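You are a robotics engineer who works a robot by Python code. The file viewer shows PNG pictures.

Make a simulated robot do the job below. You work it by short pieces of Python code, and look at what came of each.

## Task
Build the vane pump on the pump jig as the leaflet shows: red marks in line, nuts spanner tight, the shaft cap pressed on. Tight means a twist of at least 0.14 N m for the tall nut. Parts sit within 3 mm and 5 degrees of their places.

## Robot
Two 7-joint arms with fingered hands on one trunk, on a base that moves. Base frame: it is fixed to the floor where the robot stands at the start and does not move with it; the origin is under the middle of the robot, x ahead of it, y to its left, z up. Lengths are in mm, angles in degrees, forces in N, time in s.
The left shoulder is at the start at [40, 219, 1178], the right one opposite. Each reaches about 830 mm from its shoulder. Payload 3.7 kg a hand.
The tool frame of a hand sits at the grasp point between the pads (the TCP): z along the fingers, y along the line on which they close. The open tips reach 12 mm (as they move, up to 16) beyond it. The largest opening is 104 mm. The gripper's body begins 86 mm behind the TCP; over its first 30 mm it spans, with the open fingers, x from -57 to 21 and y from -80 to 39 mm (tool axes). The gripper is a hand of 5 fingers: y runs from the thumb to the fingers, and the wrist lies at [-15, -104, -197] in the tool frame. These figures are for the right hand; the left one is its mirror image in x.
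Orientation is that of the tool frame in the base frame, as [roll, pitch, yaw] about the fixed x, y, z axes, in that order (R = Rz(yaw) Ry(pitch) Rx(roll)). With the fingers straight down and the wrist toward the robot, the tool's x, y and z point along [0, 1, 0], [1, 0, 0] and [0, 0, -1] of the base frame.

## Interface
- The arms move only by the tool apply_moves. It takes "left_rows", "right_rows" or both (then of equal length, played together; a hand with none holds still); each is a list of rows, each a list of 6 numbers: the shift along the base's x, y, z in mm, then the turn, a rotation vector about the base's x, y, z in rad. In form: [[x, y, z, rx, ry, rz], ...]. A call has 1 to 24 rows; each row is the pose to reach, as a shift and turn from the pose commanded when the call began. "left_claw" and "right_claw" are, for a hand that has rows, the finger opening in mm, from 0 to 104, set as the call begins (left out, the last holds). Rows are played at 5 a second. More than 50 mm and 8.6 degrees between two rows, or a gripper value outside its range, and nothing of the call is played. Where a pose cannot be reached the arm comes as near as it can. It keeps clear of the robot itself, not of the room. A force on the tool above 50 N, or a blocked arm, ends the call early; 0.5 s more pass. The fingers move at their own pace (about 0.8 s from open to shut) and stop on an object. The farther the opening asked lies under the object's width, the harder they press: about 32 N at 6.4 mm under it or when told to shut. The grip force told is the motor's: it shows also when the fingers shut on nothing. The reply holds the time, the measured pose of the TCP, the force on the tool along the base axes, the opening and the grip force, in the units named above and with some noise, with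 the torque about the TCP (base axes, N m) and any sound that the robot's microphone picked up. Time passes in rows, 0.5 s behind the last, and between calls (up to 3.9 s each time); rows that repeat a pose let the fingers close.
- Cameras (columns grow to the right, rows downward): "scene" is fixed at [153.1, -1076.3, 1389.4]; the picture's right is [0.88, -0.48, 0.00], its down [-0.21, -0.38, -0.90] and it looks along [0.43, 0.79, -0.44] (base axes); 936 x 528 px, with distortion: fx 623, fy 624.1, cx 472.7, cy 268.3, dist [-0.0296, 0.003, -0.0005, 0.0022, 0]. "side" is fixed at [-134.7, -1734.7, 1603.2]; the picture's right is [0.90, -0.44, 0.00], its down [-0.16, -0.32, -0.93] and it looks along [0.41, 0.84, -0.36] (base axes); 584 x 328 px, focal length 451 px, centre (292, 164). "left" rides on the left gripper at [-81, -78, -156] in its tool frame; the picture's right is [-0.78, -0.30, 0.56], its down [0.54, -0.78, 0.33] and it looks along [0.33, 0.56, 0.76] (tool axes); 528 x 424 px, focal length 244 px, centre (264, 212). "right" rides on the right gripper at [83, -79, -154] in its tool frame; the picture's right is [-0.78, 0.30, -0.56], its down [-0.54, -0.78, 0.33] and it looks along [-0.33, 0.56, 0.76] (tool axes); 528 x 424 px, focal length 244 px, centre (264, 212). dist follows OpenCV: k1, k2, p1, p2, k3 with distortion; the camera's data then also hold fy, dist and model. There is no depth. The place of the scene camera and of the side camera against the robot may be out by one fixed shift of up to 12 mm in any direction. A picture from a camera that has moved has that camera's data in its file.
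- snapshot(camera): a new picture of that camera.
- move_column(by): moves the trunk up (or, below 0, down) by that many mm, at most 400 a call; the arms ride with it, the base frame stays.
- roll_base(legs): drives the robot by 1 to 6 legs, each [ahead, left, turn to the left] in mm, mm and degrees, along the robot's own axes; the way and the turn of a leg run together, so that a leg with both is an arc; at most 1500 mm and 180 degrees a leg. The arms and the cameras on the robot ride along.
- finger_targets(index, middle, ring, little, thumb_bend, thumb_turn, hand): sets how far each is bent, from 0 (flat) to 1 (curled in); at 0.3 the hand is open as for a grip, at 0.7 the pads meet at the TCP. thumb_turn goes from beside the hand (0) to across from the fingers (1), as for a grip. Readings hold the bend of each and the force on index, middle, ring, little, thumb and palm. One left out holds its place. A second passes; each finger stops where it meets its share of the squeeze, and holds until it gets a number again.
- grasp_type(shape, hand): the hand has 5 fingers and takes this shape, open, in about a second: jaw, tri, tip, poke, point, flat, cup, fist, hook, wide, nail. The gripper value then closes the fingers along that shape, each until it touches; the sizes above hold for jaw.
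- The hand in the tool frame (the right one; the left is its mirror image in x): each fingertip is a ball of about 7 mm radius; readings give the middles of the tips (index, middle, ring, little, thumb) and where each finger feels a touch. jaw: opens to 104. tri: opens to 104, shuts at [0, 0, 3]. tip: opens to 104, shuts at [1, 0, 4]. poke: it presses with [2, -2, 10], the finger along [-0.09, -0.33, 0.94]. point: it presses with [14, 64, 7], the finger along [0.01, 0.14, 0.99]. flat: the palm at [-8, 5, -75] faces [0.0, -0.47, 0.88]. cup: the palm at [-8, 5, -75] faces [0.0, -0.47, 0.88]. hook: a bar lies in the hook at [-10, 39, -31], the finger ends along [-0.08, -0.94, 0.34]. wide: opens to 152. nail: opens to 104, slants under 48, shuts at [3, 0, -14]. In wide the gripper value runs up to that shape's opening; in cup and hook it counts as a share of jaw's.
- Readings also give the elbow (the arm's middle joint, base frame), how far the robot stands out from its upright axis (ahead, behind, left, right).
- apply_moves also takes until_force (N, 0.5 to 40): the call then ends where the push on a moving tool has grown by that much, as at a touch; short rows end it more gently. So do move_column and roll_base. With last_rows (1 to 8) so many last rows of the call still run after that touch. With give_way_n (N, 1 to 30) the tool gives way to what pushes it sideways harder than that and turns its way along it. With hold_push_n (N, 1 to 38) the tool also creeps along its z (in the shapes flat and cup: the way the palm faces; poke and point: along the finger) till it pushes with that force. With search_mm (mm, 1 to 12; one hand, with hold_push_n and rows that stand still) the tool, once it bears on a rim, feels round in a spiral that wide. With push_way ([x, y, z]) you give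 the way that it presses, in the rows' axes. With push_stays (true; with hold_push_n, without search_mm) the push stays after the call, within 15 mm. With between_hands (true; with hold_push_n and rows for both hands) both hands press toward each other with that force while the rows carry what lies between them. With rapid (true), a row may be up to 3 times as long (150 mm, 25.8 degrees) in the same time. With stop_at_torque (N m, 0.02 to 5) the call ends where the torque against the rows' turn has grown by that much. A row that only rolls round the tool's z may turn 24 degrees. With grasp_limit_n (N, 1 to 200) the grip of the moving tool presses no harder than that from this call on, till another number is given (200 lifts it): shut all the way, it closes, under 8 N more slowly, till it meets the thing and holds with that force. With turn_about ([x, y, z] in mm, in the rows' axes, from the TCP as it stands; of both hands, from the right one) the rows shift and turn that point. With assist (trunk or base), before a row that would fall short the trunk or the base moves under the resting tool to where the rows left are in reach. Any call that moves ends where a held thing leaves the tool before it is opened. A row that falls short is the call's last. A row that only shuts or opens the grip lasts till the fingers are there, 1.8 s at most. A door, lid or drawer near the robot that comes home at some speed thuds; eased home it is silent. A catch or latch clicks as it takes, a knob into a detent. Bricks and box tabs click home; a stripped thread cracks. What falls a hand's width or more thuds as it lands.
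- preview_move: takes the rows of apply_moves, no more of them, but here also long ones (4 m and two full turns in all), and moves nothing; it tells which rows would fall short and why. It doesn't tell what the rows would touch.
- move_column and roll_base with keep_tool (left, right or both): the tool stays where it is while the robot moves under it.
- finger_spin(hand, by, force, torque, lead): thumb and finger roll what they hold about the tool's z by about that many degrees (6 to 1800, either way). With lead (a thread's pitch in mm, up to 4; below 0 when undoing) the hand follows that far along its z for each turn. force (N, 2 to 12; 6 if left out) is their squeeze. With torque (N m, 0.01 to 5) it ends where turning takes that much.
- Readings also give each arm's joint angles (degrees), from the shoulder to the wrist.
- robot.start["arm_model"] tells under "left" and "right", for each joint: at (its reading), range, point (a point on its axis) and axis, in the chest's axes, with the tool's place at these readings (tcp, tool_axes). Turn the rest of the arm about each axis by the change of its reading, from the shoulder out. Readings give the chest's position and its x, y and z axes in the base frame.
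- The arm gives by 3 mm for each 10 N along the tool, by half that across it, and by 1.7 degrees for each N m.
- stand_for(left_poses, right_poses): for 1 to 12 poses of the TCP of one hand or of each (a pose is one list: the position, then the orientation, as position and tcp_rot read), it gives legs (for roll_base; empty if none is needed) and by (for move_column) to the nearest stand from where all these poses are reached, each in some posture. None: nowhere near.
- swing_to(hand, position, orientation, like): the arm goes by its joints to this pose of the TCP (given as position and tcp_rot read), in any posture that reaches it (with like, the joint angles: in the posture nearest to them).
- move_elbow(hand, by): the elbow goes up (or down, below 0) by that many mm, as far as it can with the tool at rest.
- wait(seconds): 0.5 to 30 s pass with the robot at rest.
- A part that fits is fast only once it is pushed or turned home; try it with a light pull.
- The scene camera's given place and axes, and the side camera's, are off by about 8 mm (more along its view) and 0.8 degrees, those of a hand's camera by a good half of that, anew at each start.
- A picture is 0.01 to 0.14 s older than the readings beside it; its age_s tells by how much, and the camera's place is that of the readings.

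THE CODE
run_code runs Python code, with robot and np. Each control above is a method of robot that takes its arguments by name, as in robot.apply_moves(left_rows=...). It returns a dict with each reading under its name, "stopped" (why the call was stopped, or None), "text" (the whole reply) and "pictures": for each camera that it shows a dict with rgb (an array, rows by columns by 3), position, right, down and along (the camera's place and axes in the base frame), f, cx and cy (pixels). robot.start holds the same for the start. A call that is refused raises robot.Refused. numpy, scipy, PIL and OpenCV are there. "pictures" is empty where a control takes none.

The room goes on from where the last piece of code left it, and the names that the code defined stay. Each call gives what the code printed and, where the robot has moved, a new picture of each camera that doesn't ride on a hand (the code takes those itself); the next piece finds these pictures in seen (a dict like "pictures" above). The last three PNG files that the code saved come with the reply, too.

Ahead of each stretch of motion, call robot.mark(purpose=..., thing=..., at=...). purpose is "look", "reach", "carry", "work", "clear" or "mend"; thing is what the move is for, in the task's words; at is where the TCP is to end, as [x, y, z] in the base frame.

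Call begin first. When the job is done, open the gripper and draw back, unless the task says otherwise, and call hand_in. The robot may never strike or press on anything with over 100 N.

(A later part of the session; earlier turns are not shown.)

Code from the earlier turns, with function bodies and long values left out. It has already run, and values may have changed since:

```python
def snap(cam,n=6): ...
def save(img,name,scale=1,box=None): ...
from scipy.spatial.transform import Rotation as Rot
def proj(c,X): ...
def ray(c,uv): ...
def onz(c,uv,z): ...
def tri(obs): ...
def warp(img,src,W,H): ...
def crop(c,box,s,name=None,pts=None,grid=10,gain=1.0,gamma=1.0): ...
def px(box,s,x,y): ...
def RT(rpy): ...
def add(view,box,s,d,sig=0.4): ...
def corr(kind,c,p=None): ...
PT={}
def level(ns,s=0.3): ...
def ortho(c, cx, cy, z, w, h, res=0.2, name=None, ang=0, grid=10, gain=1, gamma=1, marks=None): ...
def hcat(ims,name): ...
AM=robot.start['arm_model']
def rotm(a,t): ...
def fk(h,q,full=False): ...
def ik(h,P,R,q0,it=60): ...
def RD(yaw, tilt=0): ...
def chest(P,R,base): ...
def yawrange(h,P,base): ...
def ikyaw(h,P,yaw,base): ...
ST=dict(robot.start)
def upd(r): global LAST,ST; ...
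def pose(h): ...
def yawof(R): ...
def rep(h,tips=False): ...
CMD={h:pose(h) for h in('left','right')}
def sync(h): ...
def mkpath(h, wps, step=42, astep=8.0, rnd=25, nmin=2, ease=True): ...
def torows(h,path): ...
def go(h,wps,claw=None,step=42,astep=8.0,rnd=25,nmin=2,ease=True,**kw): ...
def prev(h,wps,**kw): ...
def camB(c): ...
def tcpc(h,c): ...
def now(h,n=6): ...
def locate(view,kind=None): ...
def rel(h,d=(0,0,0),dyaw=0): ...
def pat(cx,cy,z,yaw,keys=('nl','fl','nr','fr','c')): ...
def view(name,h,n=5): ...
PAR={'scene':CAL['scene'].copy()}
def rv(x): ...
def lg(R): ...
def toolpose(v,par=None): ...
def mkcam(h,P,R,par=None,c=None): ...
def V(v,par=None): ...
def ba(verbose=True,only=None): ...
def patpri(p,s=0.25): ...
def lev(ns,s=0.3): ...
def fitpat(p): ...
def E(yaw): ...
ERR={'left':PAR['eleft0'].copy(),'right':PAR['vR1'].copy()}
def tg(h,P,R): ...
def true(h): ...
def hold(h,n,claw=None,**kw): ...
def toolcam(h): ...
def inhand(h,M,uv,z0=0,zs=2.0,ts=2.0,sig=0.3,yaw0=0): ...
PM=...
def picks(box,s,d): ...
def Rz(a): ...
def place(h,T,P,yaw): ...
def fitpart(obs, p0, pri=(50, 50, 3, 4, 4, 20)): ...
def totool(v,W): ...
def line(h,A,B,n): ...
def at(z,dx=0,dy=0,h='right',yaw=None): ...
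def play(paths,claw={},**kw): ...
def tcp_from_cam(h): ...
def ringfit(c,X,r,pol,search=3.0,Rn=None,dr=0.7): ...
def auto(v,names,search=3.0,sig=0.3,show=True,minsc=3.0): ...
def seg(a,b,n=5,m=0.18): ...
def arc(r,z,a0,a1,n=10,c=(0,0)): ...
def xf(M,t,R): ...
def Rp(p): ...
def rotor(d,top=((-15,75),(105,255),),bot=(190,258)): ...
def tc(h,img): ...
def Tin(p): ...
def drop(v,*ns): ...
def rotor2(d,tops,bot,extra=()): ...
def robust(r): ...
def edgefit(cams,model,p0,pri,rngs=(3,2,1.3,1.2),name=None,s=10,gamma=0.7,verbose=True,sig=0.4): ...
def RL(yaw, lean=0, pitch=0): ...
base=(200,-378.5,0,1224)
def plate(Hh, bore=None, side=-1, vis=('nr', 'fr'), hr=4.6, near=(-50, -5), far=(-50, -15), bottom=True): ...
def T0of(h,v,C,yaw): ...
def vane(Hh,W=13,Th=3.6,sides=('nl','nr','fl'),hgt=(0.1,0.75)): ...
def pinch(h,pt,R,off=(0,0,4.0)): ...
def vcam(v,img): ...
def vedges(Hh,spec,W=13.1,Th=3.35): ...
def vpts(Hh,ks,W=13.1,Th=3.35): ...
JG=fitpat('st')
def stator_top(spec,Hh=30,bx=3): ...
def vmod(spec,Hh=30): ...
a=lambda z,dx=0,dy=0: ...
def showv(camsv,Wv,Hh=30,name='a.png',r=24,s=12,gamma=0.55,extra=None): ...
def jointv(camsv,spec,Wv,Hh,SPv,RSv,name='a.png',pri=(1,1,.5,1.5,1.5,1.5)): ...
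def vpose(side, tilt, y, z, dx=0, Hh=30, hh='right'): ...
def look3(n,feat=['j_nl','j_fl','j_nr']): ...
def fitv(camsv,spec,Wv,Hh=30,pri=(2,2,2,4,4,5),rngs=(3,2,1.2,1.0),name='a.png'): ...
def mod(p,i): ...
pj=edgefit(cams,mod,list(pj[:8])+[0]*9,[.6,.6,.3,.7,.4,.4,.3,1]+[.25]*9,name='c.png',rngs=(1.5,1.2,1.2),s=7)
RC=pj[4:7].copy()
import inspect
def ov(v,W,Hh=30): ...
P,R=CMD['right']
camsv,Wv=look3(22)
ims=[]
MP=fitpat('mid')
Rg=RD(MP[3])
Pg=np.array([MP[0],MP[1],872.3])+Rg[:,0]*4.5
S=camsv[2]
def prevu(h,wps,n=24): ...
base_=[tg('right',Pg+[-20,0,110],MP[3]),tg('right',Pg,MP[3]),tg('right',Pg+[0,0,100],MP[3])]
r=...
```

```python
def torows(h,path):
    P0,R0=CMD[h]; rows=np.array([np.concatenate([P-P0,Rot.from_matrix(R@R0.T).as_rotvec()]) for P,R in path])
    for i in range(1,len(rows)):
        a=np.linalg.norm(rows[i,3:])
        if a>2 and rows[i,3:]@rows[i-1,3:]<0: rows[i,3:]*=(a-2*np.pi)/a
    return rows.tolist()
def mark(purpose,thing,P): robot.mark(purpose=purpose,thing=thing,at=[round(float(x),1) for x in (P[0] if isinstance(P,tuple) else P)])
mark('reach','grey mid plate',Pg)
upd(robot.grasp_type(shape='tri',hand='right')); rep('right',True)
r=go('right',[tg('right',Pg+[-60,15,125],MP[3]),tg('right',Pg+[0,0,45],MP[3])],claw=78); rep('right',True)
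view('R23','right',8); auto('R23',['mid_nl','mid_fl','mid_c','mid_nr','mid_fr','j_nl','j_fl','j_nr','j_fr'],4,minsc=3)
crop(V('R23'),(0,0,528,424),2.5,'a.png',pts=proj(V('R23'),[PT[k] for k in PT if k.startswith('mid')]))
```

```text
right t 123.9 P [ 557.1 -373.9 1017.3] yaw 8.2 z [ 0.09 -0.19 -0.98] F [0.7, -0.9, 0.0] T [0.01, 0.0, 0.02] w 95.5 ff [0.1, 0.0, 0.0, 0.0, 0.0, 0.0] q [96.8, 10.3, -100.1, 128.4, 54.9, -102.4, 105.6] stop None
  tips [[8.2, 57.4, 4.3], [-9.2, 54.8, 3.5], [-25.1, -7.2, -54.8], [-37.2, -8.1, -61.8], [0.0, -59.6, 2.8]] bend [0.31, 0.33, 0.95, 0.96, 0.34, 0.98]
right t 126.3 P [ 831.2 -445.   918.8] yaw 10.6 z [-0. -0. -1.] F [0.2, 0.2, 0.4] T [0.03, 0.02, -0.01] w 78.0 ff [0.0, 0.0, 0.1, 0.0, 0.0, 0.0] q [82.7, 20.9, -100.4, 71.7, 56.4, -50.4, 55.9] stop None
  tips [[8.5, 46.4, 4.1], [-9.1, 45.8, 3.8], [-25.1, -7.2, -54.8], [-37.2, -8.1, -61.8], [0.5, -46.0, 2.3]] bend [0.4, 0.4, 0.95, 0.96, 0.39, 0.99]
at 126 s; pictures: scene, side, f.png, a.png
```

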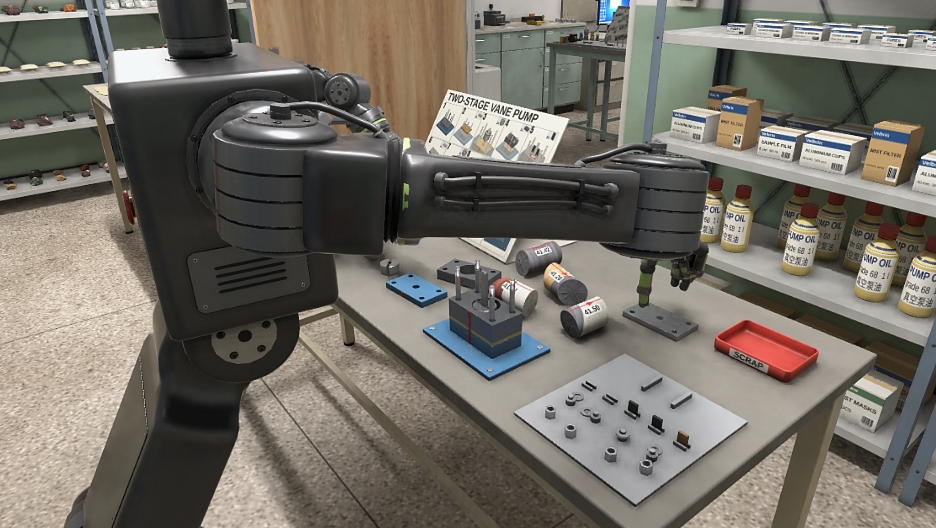

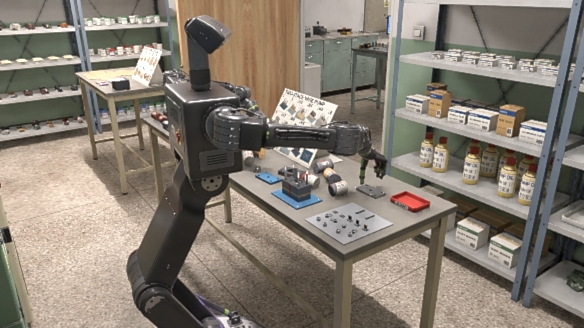

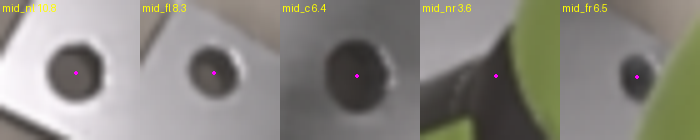

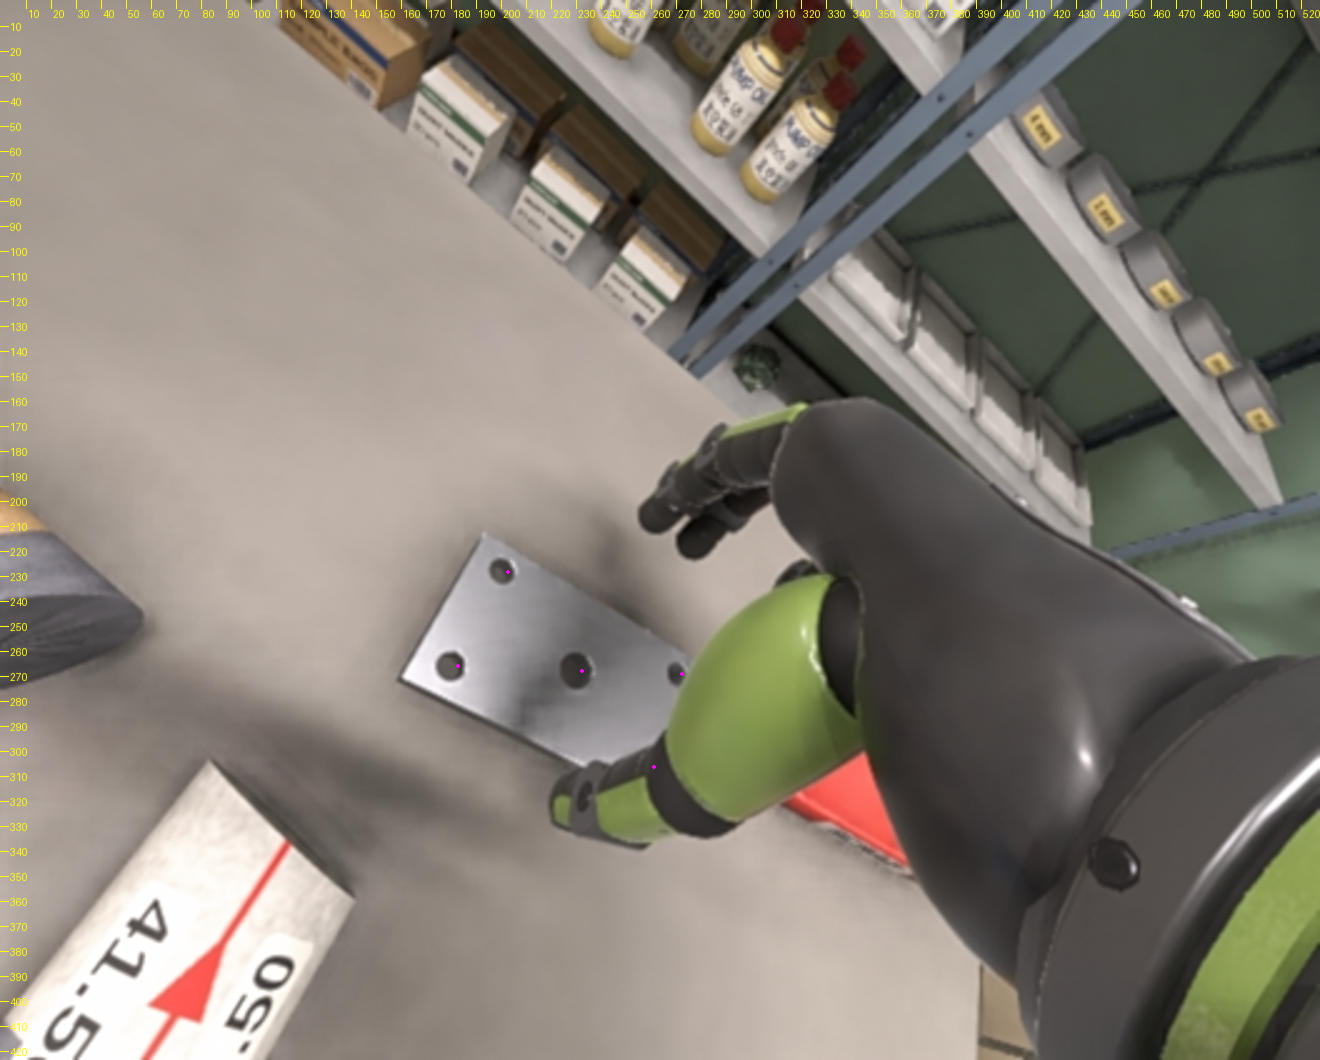

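```python
drop('R23','mid_nr','mid_fr'); ba(False); print(PAR['vR23']); ERR['right']=PAR['vR23'].copy()
MP=fitpat('mid'); print(MP)
Rg=RD(MP[3]); Pg=np.array([MP[0],MP[1],MP[2]-10+11.9])+Rg[:,0]*2.5
print(Pg)
r=go('right',[tg('right',Pg+[0,0,9],MP[3])]); 
r=play({'right':[tg('right',Pg+[0,0,4],MP[3]),tg('right',Pg,MP[3])]},until_force=4); rep('right',True)
view('R24','right',6)
crop(V('R24'),(150,170,350,340),5,'a.png',pts=proj(V('R24'),[PT[k] for k in PT if k.startswith('mid')]))
```

```text
[-1.01 -1.87  0.86  0.49  0.05 -0.44]
[ 831.21 -448.31  870.59   10.63]
[ 830.75 -445.85  872.49]
right t 128.2 P [ 830.2 -445.1  872.5] yaw 10.6 z [ 0. -0. -1.] F [-0.4, 0.5, 0.6] T [0.0, -0.04, 0.0] w 78.0 ff [0.0, 0.6, 0.0, 0.0, 0.1, 0.1] q [79.3, 19.3, -103.0, 68.2, 53.5, -46.1, 58.1] stop None
  tips [[8.5, 46.4, 4.1], [-9.1, 45.8, 3.8], [-25.1, -7.2, -54.8], [-37.2, -8.1, -61.8], [0.5, -46.0, 2.3]] bend [0.4, 0.4, 0.95, 0.96, 0.39, 0.99]
at 128 s; pictures: scene, side, a.png
```

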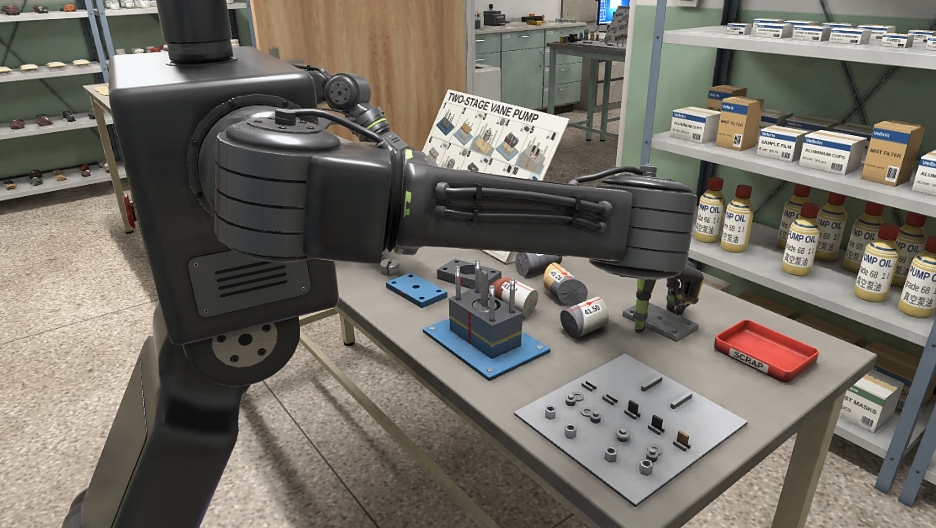

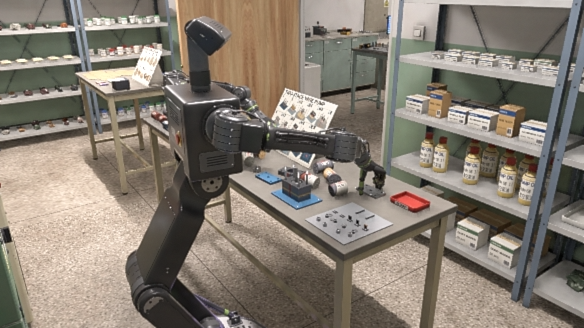

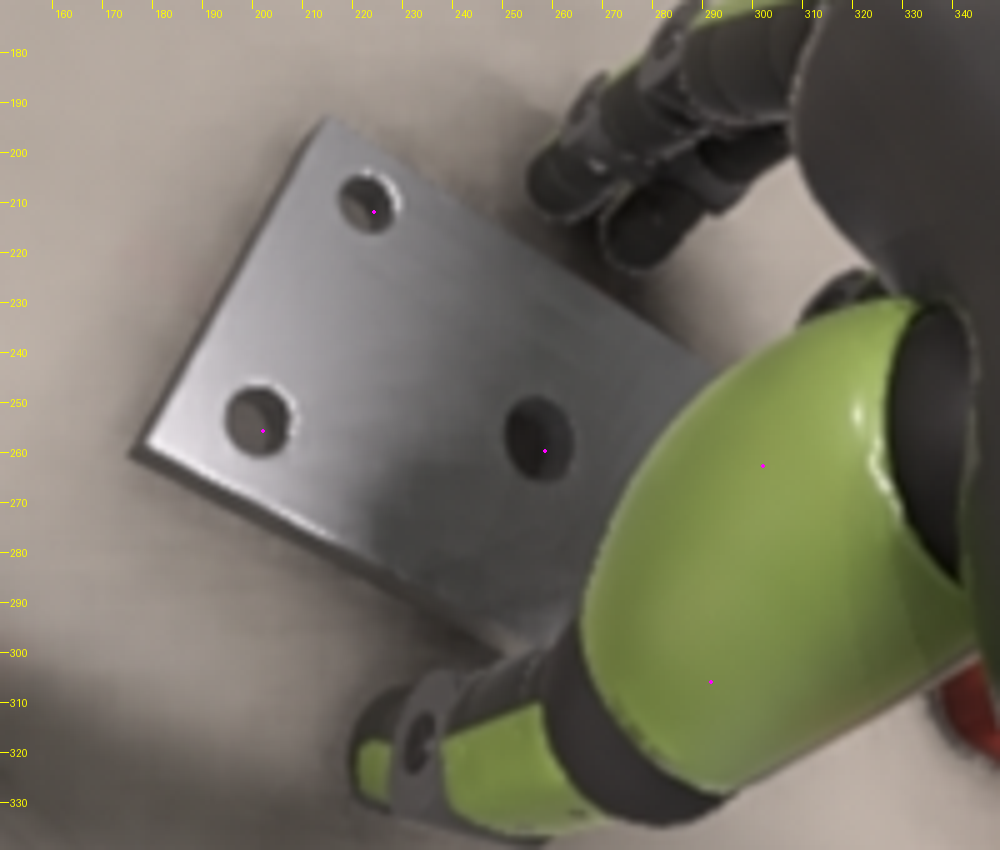

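```python
P,R=CMD['right']; R2=R@rv([-1.2,0,0]); print('thumb dz',(R2-R)@np.array([0,-36,3.]))
if ((R2-R)@np.array([0,-36,3.]))[2]>0: R2=R@rv([1.2,0,0])
mark('carry','grey mid plate',(JG[0],JG[1],938))
r=play({'right':[(P+[0,0,-0.4],R2)]*5},{'right':0},grasp_limit_n=28); rep('right',True)
r=play({'right':[(P+[0,0,3],R2),(P+[0,0,12],R2),(P+[0,0,30],R2),(P+[0,0,45],R2)]}); rep('right',True)
view('R25','right',8)
crop(V('R25'),(150,170,350,340),5,'a.png')
```

```text
thumb dz [ 0.07  0.01 -0.75]
Traceback (most recent call last):
  File "code94", line 3, in <module>
    mark('carry','grey mid plate',(JG[0],JG[1],938))
    ~~~~^^^^^^^^^^^^^^^^^^^^^^^^^^^^^^^^^^^^^^^^^^^^
  File "code92", line 7, in mark
    def mark(purpose,thing,P): robot.mark(purpose=purpose,thing=thing,at=[round(float(x),1) for x in (P[0] if isinstance(P,tuple) else P)])
                                                                                                      ^^^^^^^^^^^^^^^^^^^^^^^^^^^^^^^^^^
TypeError: 'numpy.float64' object is not iterable
at 128 s; pictures: none, as the robot has not moved
```

```python
def mark(purpose,thing,P): robot.mark(purpose=purpose,thing=thing,at=[round(float(x),1) for x in (P[0] if len(P)==2 else P)])
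mark('carry','grey mid plate',(JG[0],JG[1],938))
r=play({'right':[(P+[0,0,-0.4],R2)]*5},{'right':0},grasp_limit_n=28); rep('right',True)
r=play({'right':[(P+[0,0,3],R2),(P+[0,0,12],R2),(P+[0,0,30],R2),(P+[0,0,45],R2)]}); rep('right',True)
view('R25','right',8)
crop(V('R25'),(150,170,350,340),5,'a.png')
```

```text
right t 129.7 P [ 827.8 -445.2  873.1] yaw 10.5 z [ 0.02  0.   -1.  ] F [-2.3, -0.8, 2.9] T [0.0, 0.15, 0.01] w 56.4 ff [0.1, 0.2, 0.0, 0.0, 3.7, 0.0] q [79.1, 19.8, -102.9, 69.3, 51.6, -45.7, 59.8] stop None
  tips [[8.9, 35.9, 3.8], [-8.9, 35.3, 4.0], [-25.1, -7.2, -54.8], [-37.2, -8.1, -61.8], [-0.1, -36.4, 2.9]] bend [0.48, 0.48, 0.95, 0.96, 0.48, 1.0]
right t 131.0 P [ 828.7 -445.9  916.8] yaw 10.6 z [ 0.02  0.   -1.  ] F [0.7, -0.5, -4.7] T [0.04, -0.03, 0.0] w 45.9 ff [13.7, 13.4, 0.2, 0.1, 27.2, 0.0] q [82.6, 21.7, -101.0, 73.5, 53.9, -49.7, 58.6] stop None
  tips [[7.8, 32.9, 4.4], [-9.7, 34.0, 4.2], [-23.7, -6.5, -63.6], [-35.8, -7.0, -69.2], [-0.1, -32.7, 3.1]] bend [0.5, 0.5, 1.0, 1.0, 0.55, 1.0]
at 131 s; pictures: scene, side, a.png
```

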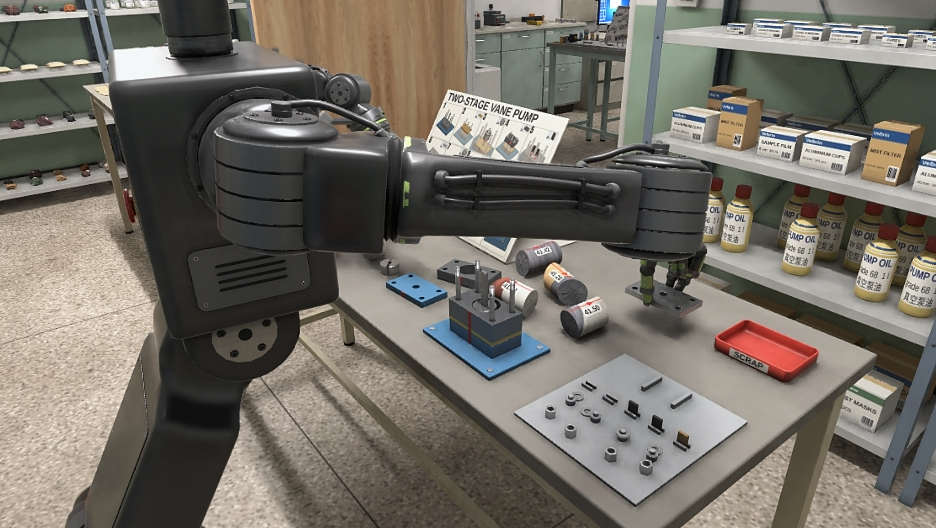

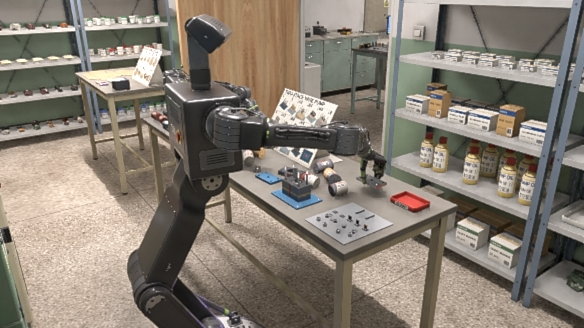

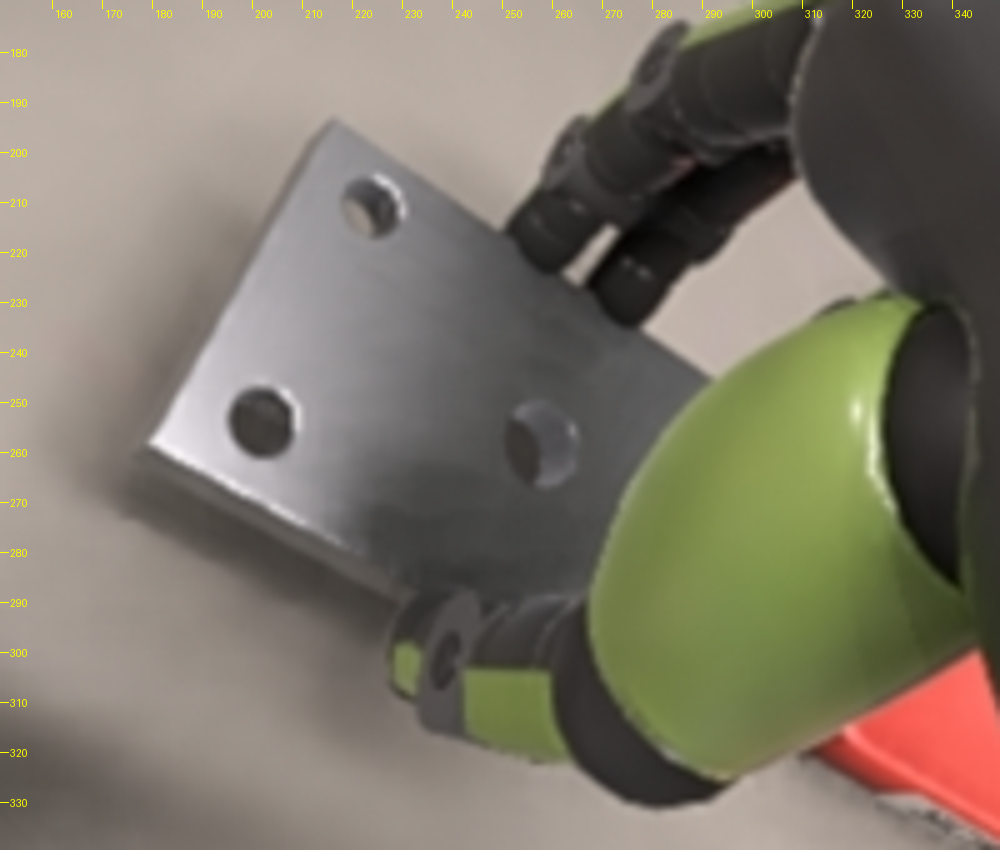

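```python
S=snap('scene',8); PAR['vR25']=ERR['right'].copy()
cs=vcam('S0',S); P,R=toolpose('R25')
def plate_scene(Hh,near=((-50,-18),(18,50)),holes=()):
    L=[seg((-29,-52.5,0),(29,-52.5,0),8,.1),seg((-29,-52.5,-Hh),(29,-52.5,-Hh),8,.1),seg((-29,52.5,0),(10,52.5,0),6,.1),seg((29,-52.5,0),(29,-25,0),5,.1)]
    for a,b in near: L+=[seg((-29,a,0),(-29,b,0),6,.05),seg((-29,a,-Hh),(-29,b,-Hh),6,.05)]
    for k in holes: L.append(arc(4.6,0,0,330,12,PM[k][:2]))
    return np.vstack(L)
Mh=plate(10,side=1,vis=('nl','fl','c'),near=(-50,-15),far=(-50,-20)); print(Mh[:12,:3])
def mod(p,i):
    return xf(Mh,p[:3],Rp(p)) if i==0 else xf(plate_scene(10),p[:3]+p[6:9],Rp(p))
p=edgefit([V('R25'),cs],mod,[MP[0]-1,MP[1],MP[2]+43.5,0,0,MP[3],0,0,0],[3,3,2,3,3,3,1.5,1.5,1.5],name='a.png')
T=totool('R25',(p[:3],Rp(p))); print(T)
```

```text
[[-24.36  52.5    0.  ]
 [-18.95  52.5    0.  ]
 [-13.53  52.5    0.  ]
 [ -8.12  52.5    0.  ]
 [ -2.71  52.5    0.  ]
 [  2.71  52.5    0.  ]
 [  8.12  52.5    0.  ]
 [ 13.53  52.5    0.  ]
 [ 18.95  52.5    0.  ]
 [ 24.36  52.5    0.  ]
 [ 29.    48.5    0.  ]
 [ 29.    44.64   0.  ]]
edgefit [ 831.9  -449.68  913.61    1.05   -0.7    10.05   -0.41    0.85   -0.24] 
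   sd [0.22 0.08 0.41 0.21 0.29 0.16 0.97 0.91 0.71] rms px 0.21
(array([-3.97,  0.34,  3.89]), array([[-0.01,  1.  , -0.02],
       [ 1.  ,  0.01,  0.01],
       [ 0.01, -0.02, -1.  ]]))
at 131 s; pictures: a.png
```

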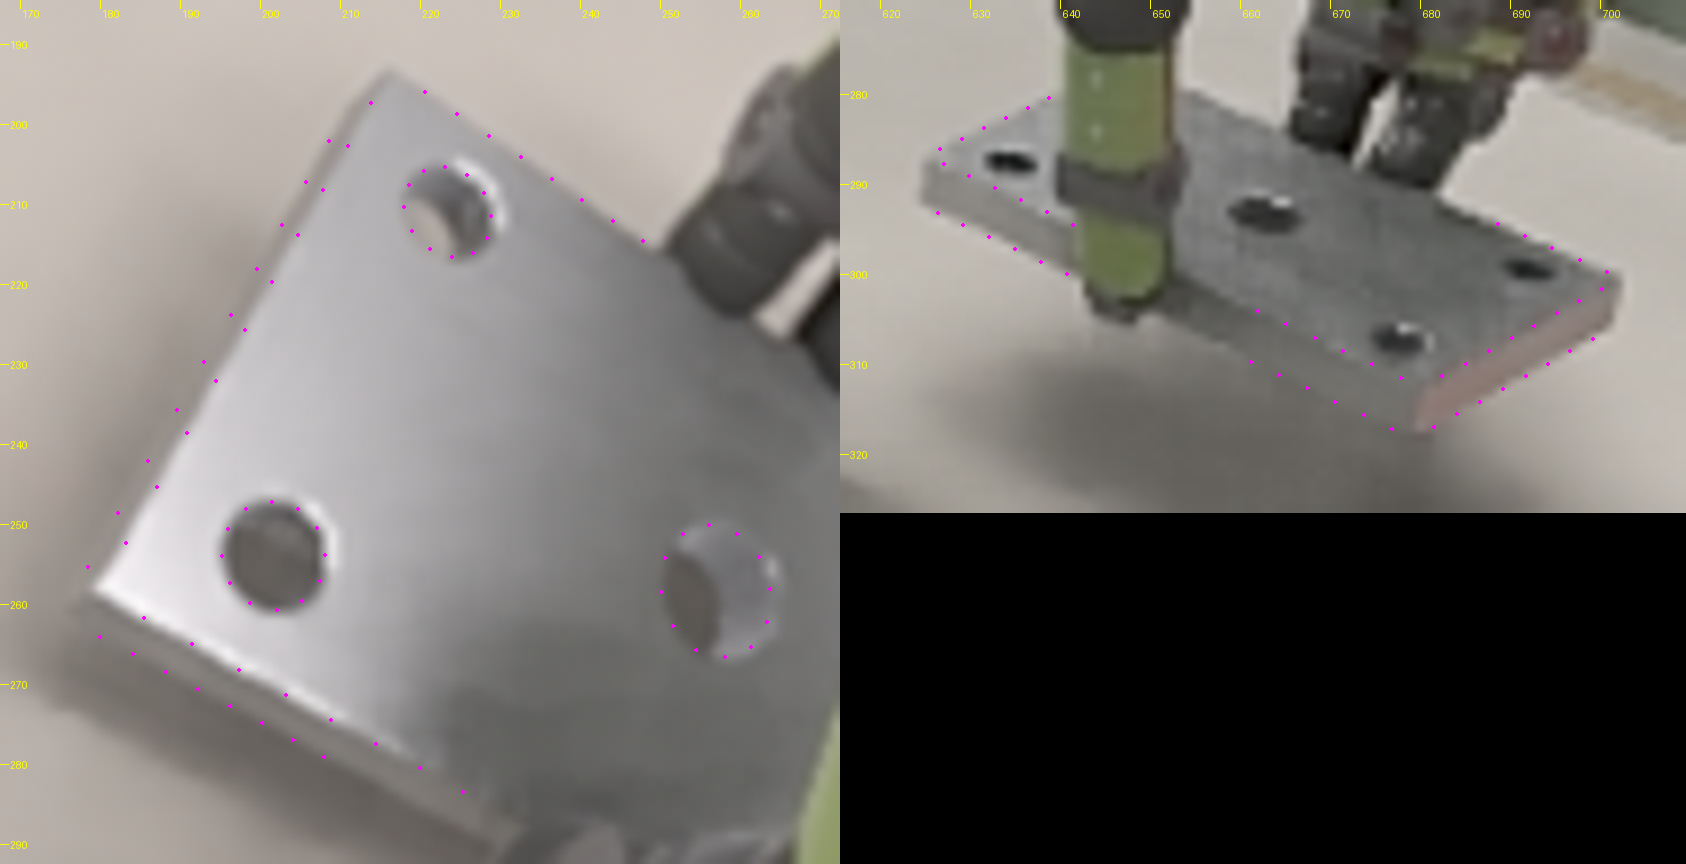

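```python
print(ST['right_touch'], ST['right_fingertips'])
view('R26','right',8); PAR['vR26']=PAR['vR25'].copy()
S=snap('scene',8); cs=vcam('S0',S)
p2=edgefit([V('R26'),cs],mod,p,[3,3,2,3,3,3,1.5,1.5,1.5])
d=robot.snapshot(camera='right'); print(d['text'] if 'text' in d else d.keys())
```

```text
[[8.4, 29.2, 3.4], [-8.7, 28.7, 4.8], None, None, [-0.2, -29.7, 3.7]] [[7.8, 32.9, 4.4], [-9.7, 34.0, 4.2], [-23.7, -6.5, -63.6], [-35.8, -7.0, -69.2], [-0.1, -32.7, 3.1]]
edgefit [ 831.94 -449.69  913.49    1.07   -0.75   10.06   -0.19    1.12   -0.29] 
   sd [0.21 0.08 0.41 0.21 0.29 0.17 0.97 0.91 0.71] rms px 0.21
taken
at 131 s; pictures: none, as the robot has not moved
```

```python
wp=[tg('right',(815,-447,945),70)]
r=go('right',wp); rep('right',True); print(ST['right_touch'])
view('R27','right',8); PAR['vR27']=ERR['right'].copy()
S=snap('scene',8); cs=vcam('S0',S)
def Wof(v,T): P,R=toolpose(v); return P+R@T[0],R@T[1]
def p6(W): e=Rot.from_matrix(W[1]).as_euler('ZYX',degrees=True); return [*W[0],e[2],e[1],e[0]]
for v in ('R25','R26','R27'):
    q=edgefit([V(v)],lambda p,i:xf(Mh,p[:3],Rp(p)),p6(Wof(v,T)),[3,3,2,1,1,3],verbose=False,name='a.png')
    t=totool(v,(q[:3],Rp(q))); print(v,t[0],lg(t[1]@T[1].T))
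```

```text
right t 133.3 P [ 814.2 -445.5  943.7] yaw 70.4 z [-0.01 -0.   -1.  ] F [1.0, 1.0, -4.5] T [-0.01, 0.01, -0.04] w 45.3 ff [13.3, 14.3, 0.1, 0.0, 27.5, 0.0] q [79.0, 21.0, -85.7, 53.5, 107.8, -56.5, -46.8] stop None
  tips [[7.8, 32.9, 4.4], [-9.7, 34.0, 4.2], [-25.6, -4.1, -65.1], [-37.2, -6.8, -70.6], [-0.9, -33.1, 2.8]] bend [0.5, 0.5, 1.0, 1.0, 0.55, 1.0]
[[7.9, 29.4, 4.4], [-10.1, 29.5, 4.6], None, None, [-1.1, -29.6, 3.3]]
R25 [-4.    0.42  4.  ] [-0.08 -0.11 -0.02]
R26 [-4.    0.41  4.  ] [-0.1  -0.13  0.  ]
R27 [-4.42  0.48  3.6 ] [ 0.21 -0.22 -0.98]
at 133 s; pictures: scene, side, a.png
```

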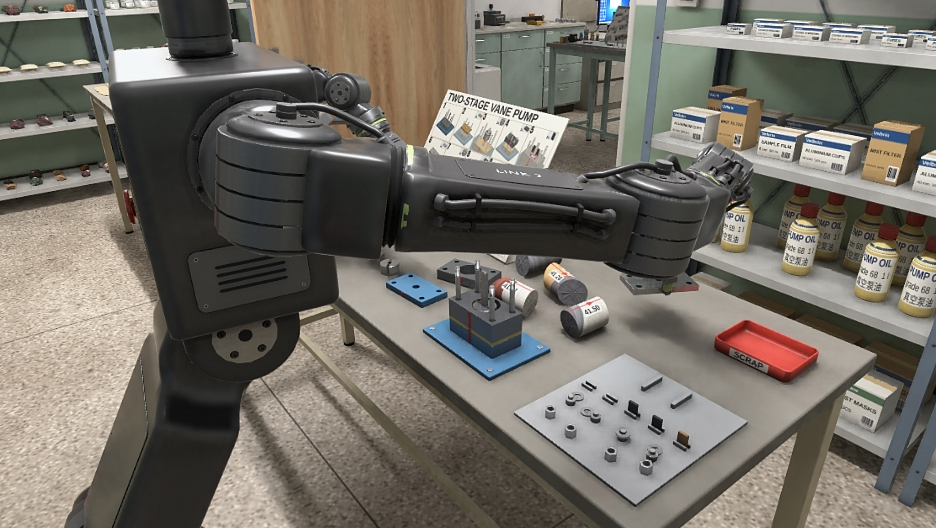

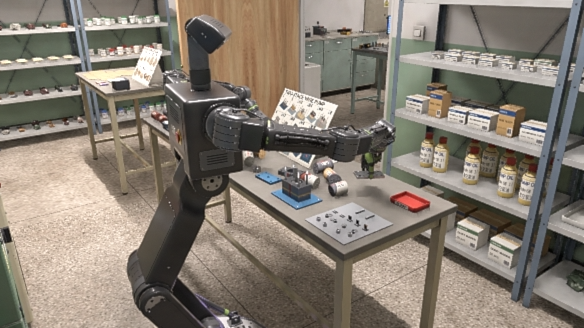

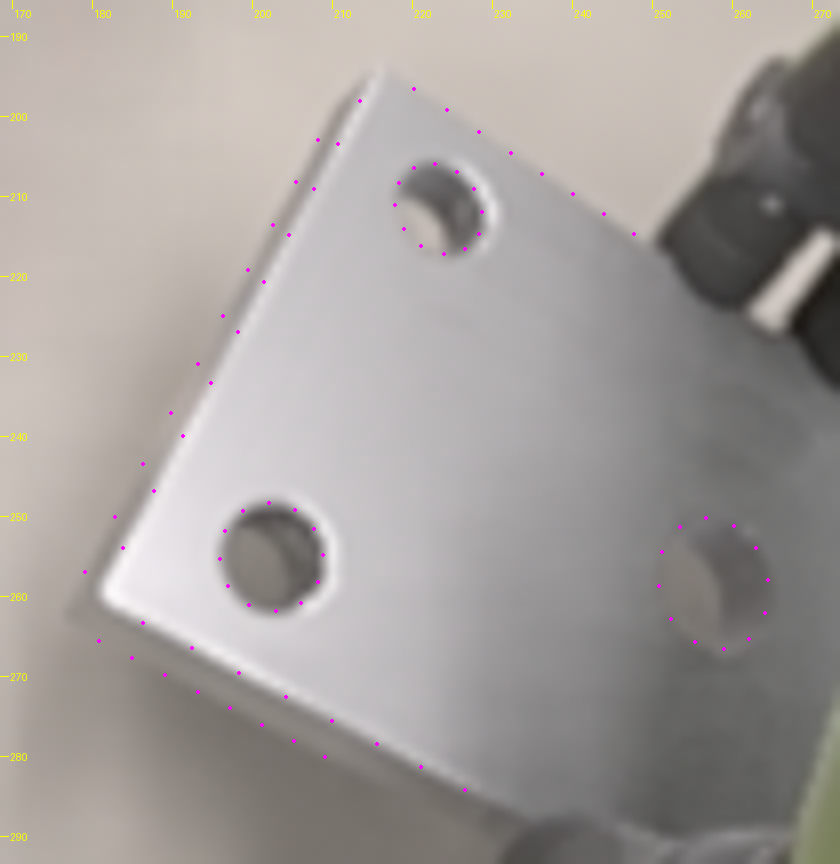

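```python
T=t
YM=JG[3]+180
wp=[tg('right',(740,-425,1015),115),at(1018,15,-8,yaw=YM-8),at(998,yaw=YM)]
prevu('right',wp)
r=go('right',wp); rep('right',True); print(ST['right_touch'])
view('R28','right',8); view('L38','left',8); S=snap('scene',8); cs=vcam('S0',S)
auto('R28',['j_nl','j_fl','j_nr','j_fr','st_nl','st_fl','st_nr','st_fr'],4,minsc=4)
crop(V('R28'),(100,140,400,380),4,'a.png',pts=proj(V('R28'),[PT[k] for k in PT if k[:2] in('j_','st','sh')]))
crop(V('L38'),(250,0,400,130),7,'b.png')
```

```text
17 rows: every row is in reach
right fingertips at the last pose, as now bent (base frame): [[524.0, -377.0, 998.0], [521.0, -359.0, 998.0], [556.0, -338.0, 1066.0], [556.0, -326.0, 1072.0], [587.0, -358.0, 998.0]]
right t 137.0 P [ 555.4 -362.2 1001.9] yaw -171.3 z [-0.01 -0.01 -1.  ] F [-0.1, 0.0, -3.9] T [0.01, 0.01, -0.01] w 45.3 ff [13.4, 14.3, 0.0, 0.1, 27.5, 0.0] q [86.1, 6.1, -90.7, 79.5, 121.1, -103.8, -111.4] stop None
  tips [[7.8, 32.9, 4.4], [-9.7, 34.0, 4.2], [-25.6, -4.1, -65.1], [-37.2, -6.8, -70.6], [-0.9, -33.1, 2.8]] bend [0.5, 0.5, 1.0, 1.0, 0.55, 1.0]
[[7.7, 28.9, 4.3], [-10.5, 28.6, 4.2], None, None, [-1.1, -29.2, 2.8]]
at 137 s; pictures: scene, side, f.png, a.png, b.png
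```

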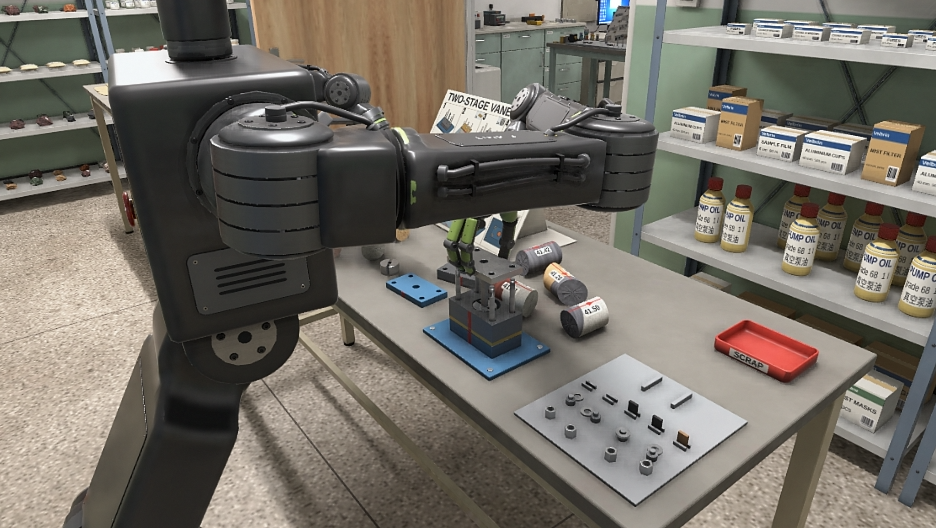

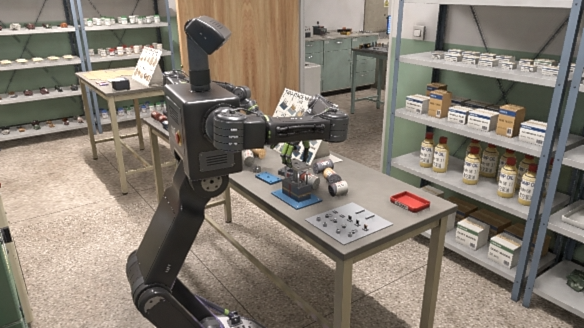

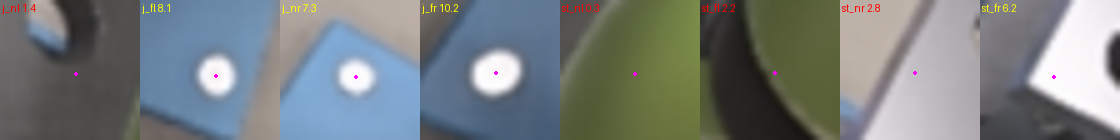

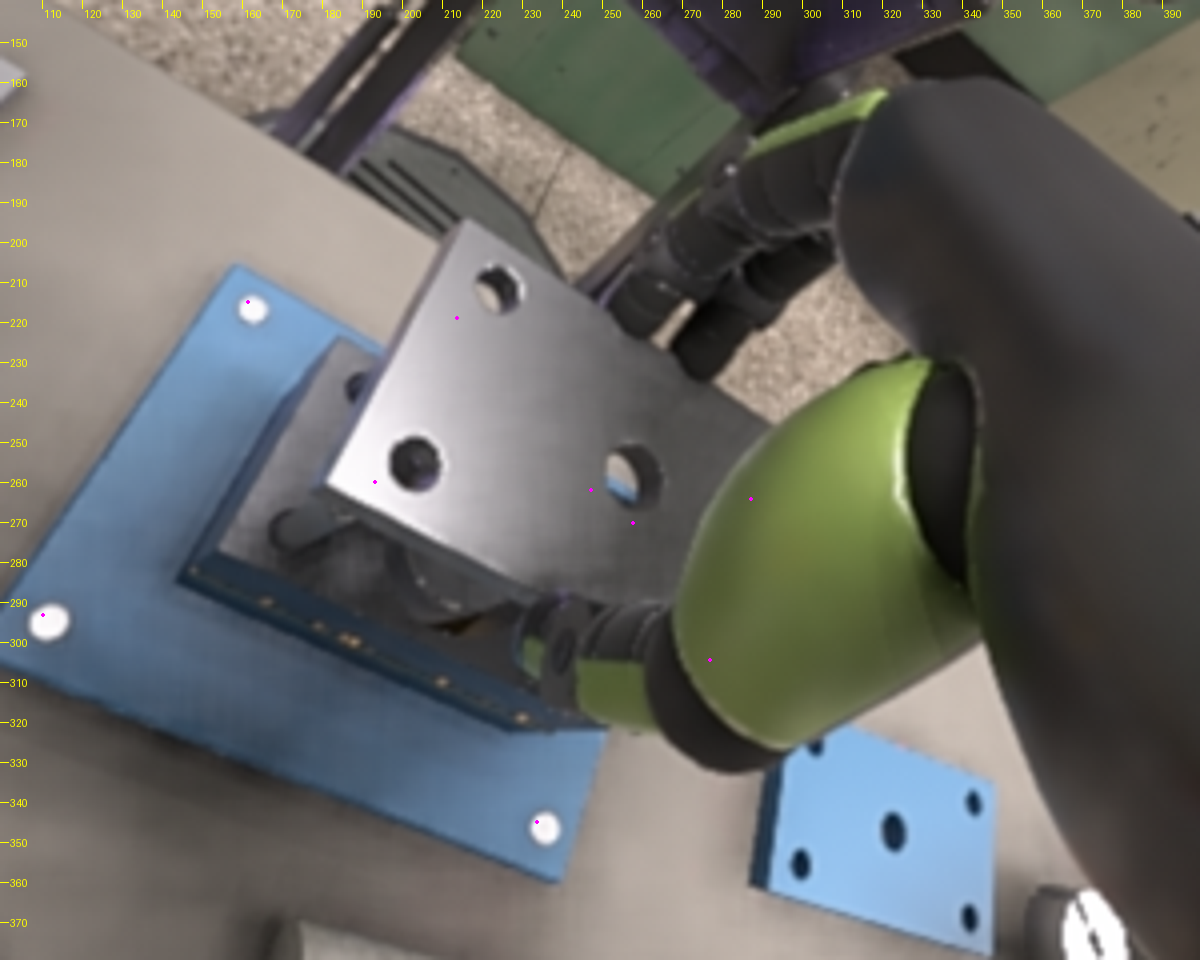

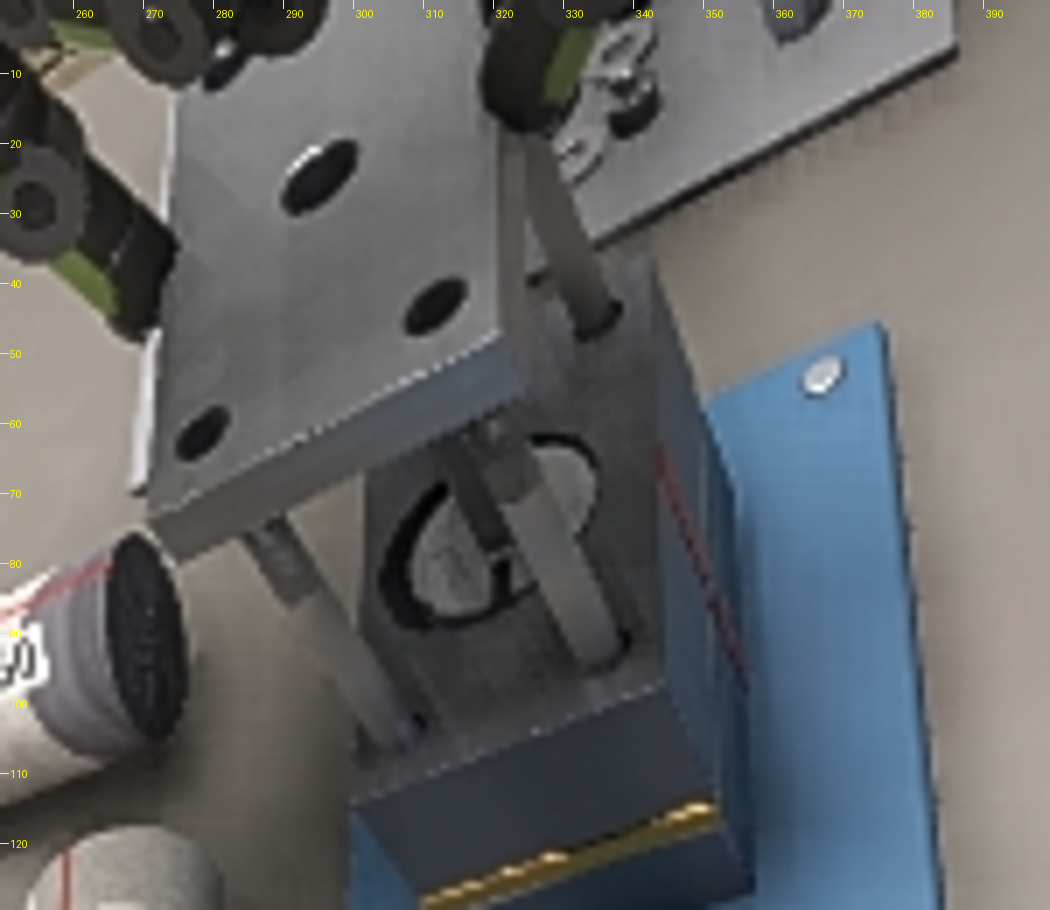

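```python
drop('R28','st_fr','st_nr','st_fl','st_nl','j_nl')
PAR['vL38']=PAR['vL22'].copy(); auto('L38',['j_nl','j_fl','j_nr','s2_nl','s2_fl','s2_nr'],3,minsc=4,show=False); ba(False); print(PAR['vR28'],PAR['vL38'])
cs=vcam('S0',S)
def flip(M): M=M.copy(); M[:,[0,1,3,4]]*=-1; return M
HM=9.5
Mh=plate(HM,side=1,vis=('nl','fl','c'),near=(-50,-15),far=(-50,-20))
ML=np.vstack([seg((-29,52.5,0),(29,52.5,0),10,.08),seg((-29,52.5,-HM),(29,52.5,-HM),10,.08),seg((-29,50,0),(-29,20,0),6,.05),seg((29,50,0),(29,18,0),6,.05),arc(4.6,0,0,330,12,PM['nl'][:2]),arc(4.6,0,0,330,12,PM['fl'][:2]),arc(6.45,0,0,330,12)])
MS=plate_scene(HM,near=((-50,-25),))
def mod(p,i): return xf([flip(Mh),ML,MS][i],p[:3]+p[6+3*i:9+3*i],Rp(p))
W=Wof('R28',T); W=(W[0],W[1]@Rz(180)); print(p6(W))
p=edgefit([V('R28'),V('L38'),cs],mod,p6(W)+[0]*9,[2,2,2,1,1,2]+[.4]*3+[.4]*3+[.8]*3,name='a.png',s=7)
print('JG',JG,pj[:4])
crop(cs,(435,240,535,360),9,'b.png',gamma=0.8)
```

```text
[-1.9  -1.7   0.64 -0.42 -0.03 -0.41] [-0.2   1.29 -1.58 -0.22 -0.32 -0.09]
[np.float64(553.830775652185), np.float64(-359.8169113685381), np.float64(997.712778978744), np.float64(-0.9103047296928599), np.float64(0.06939969896375858), np.float64(9.181415573479372)]
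edgefit [ 554.27 -359.62  997.65   -2.15   -0.1     9.32   -0.25   -0.01   -0.      0.2     0.04   -0.02    0.29   -0.12    0.07] 
   sd [0.3  0.33 0.32 0.18 0.18 0.13 0.3  0.33 0.33 0.31 0.35 0.33 0.5  0.66 0.47] rms px 0.27
JG [ 554.72 -359.93  979.81    9.15] [ 554.38 -360.4   925.37    9.43]
at 137 s; pictures: a.png, b.png
```

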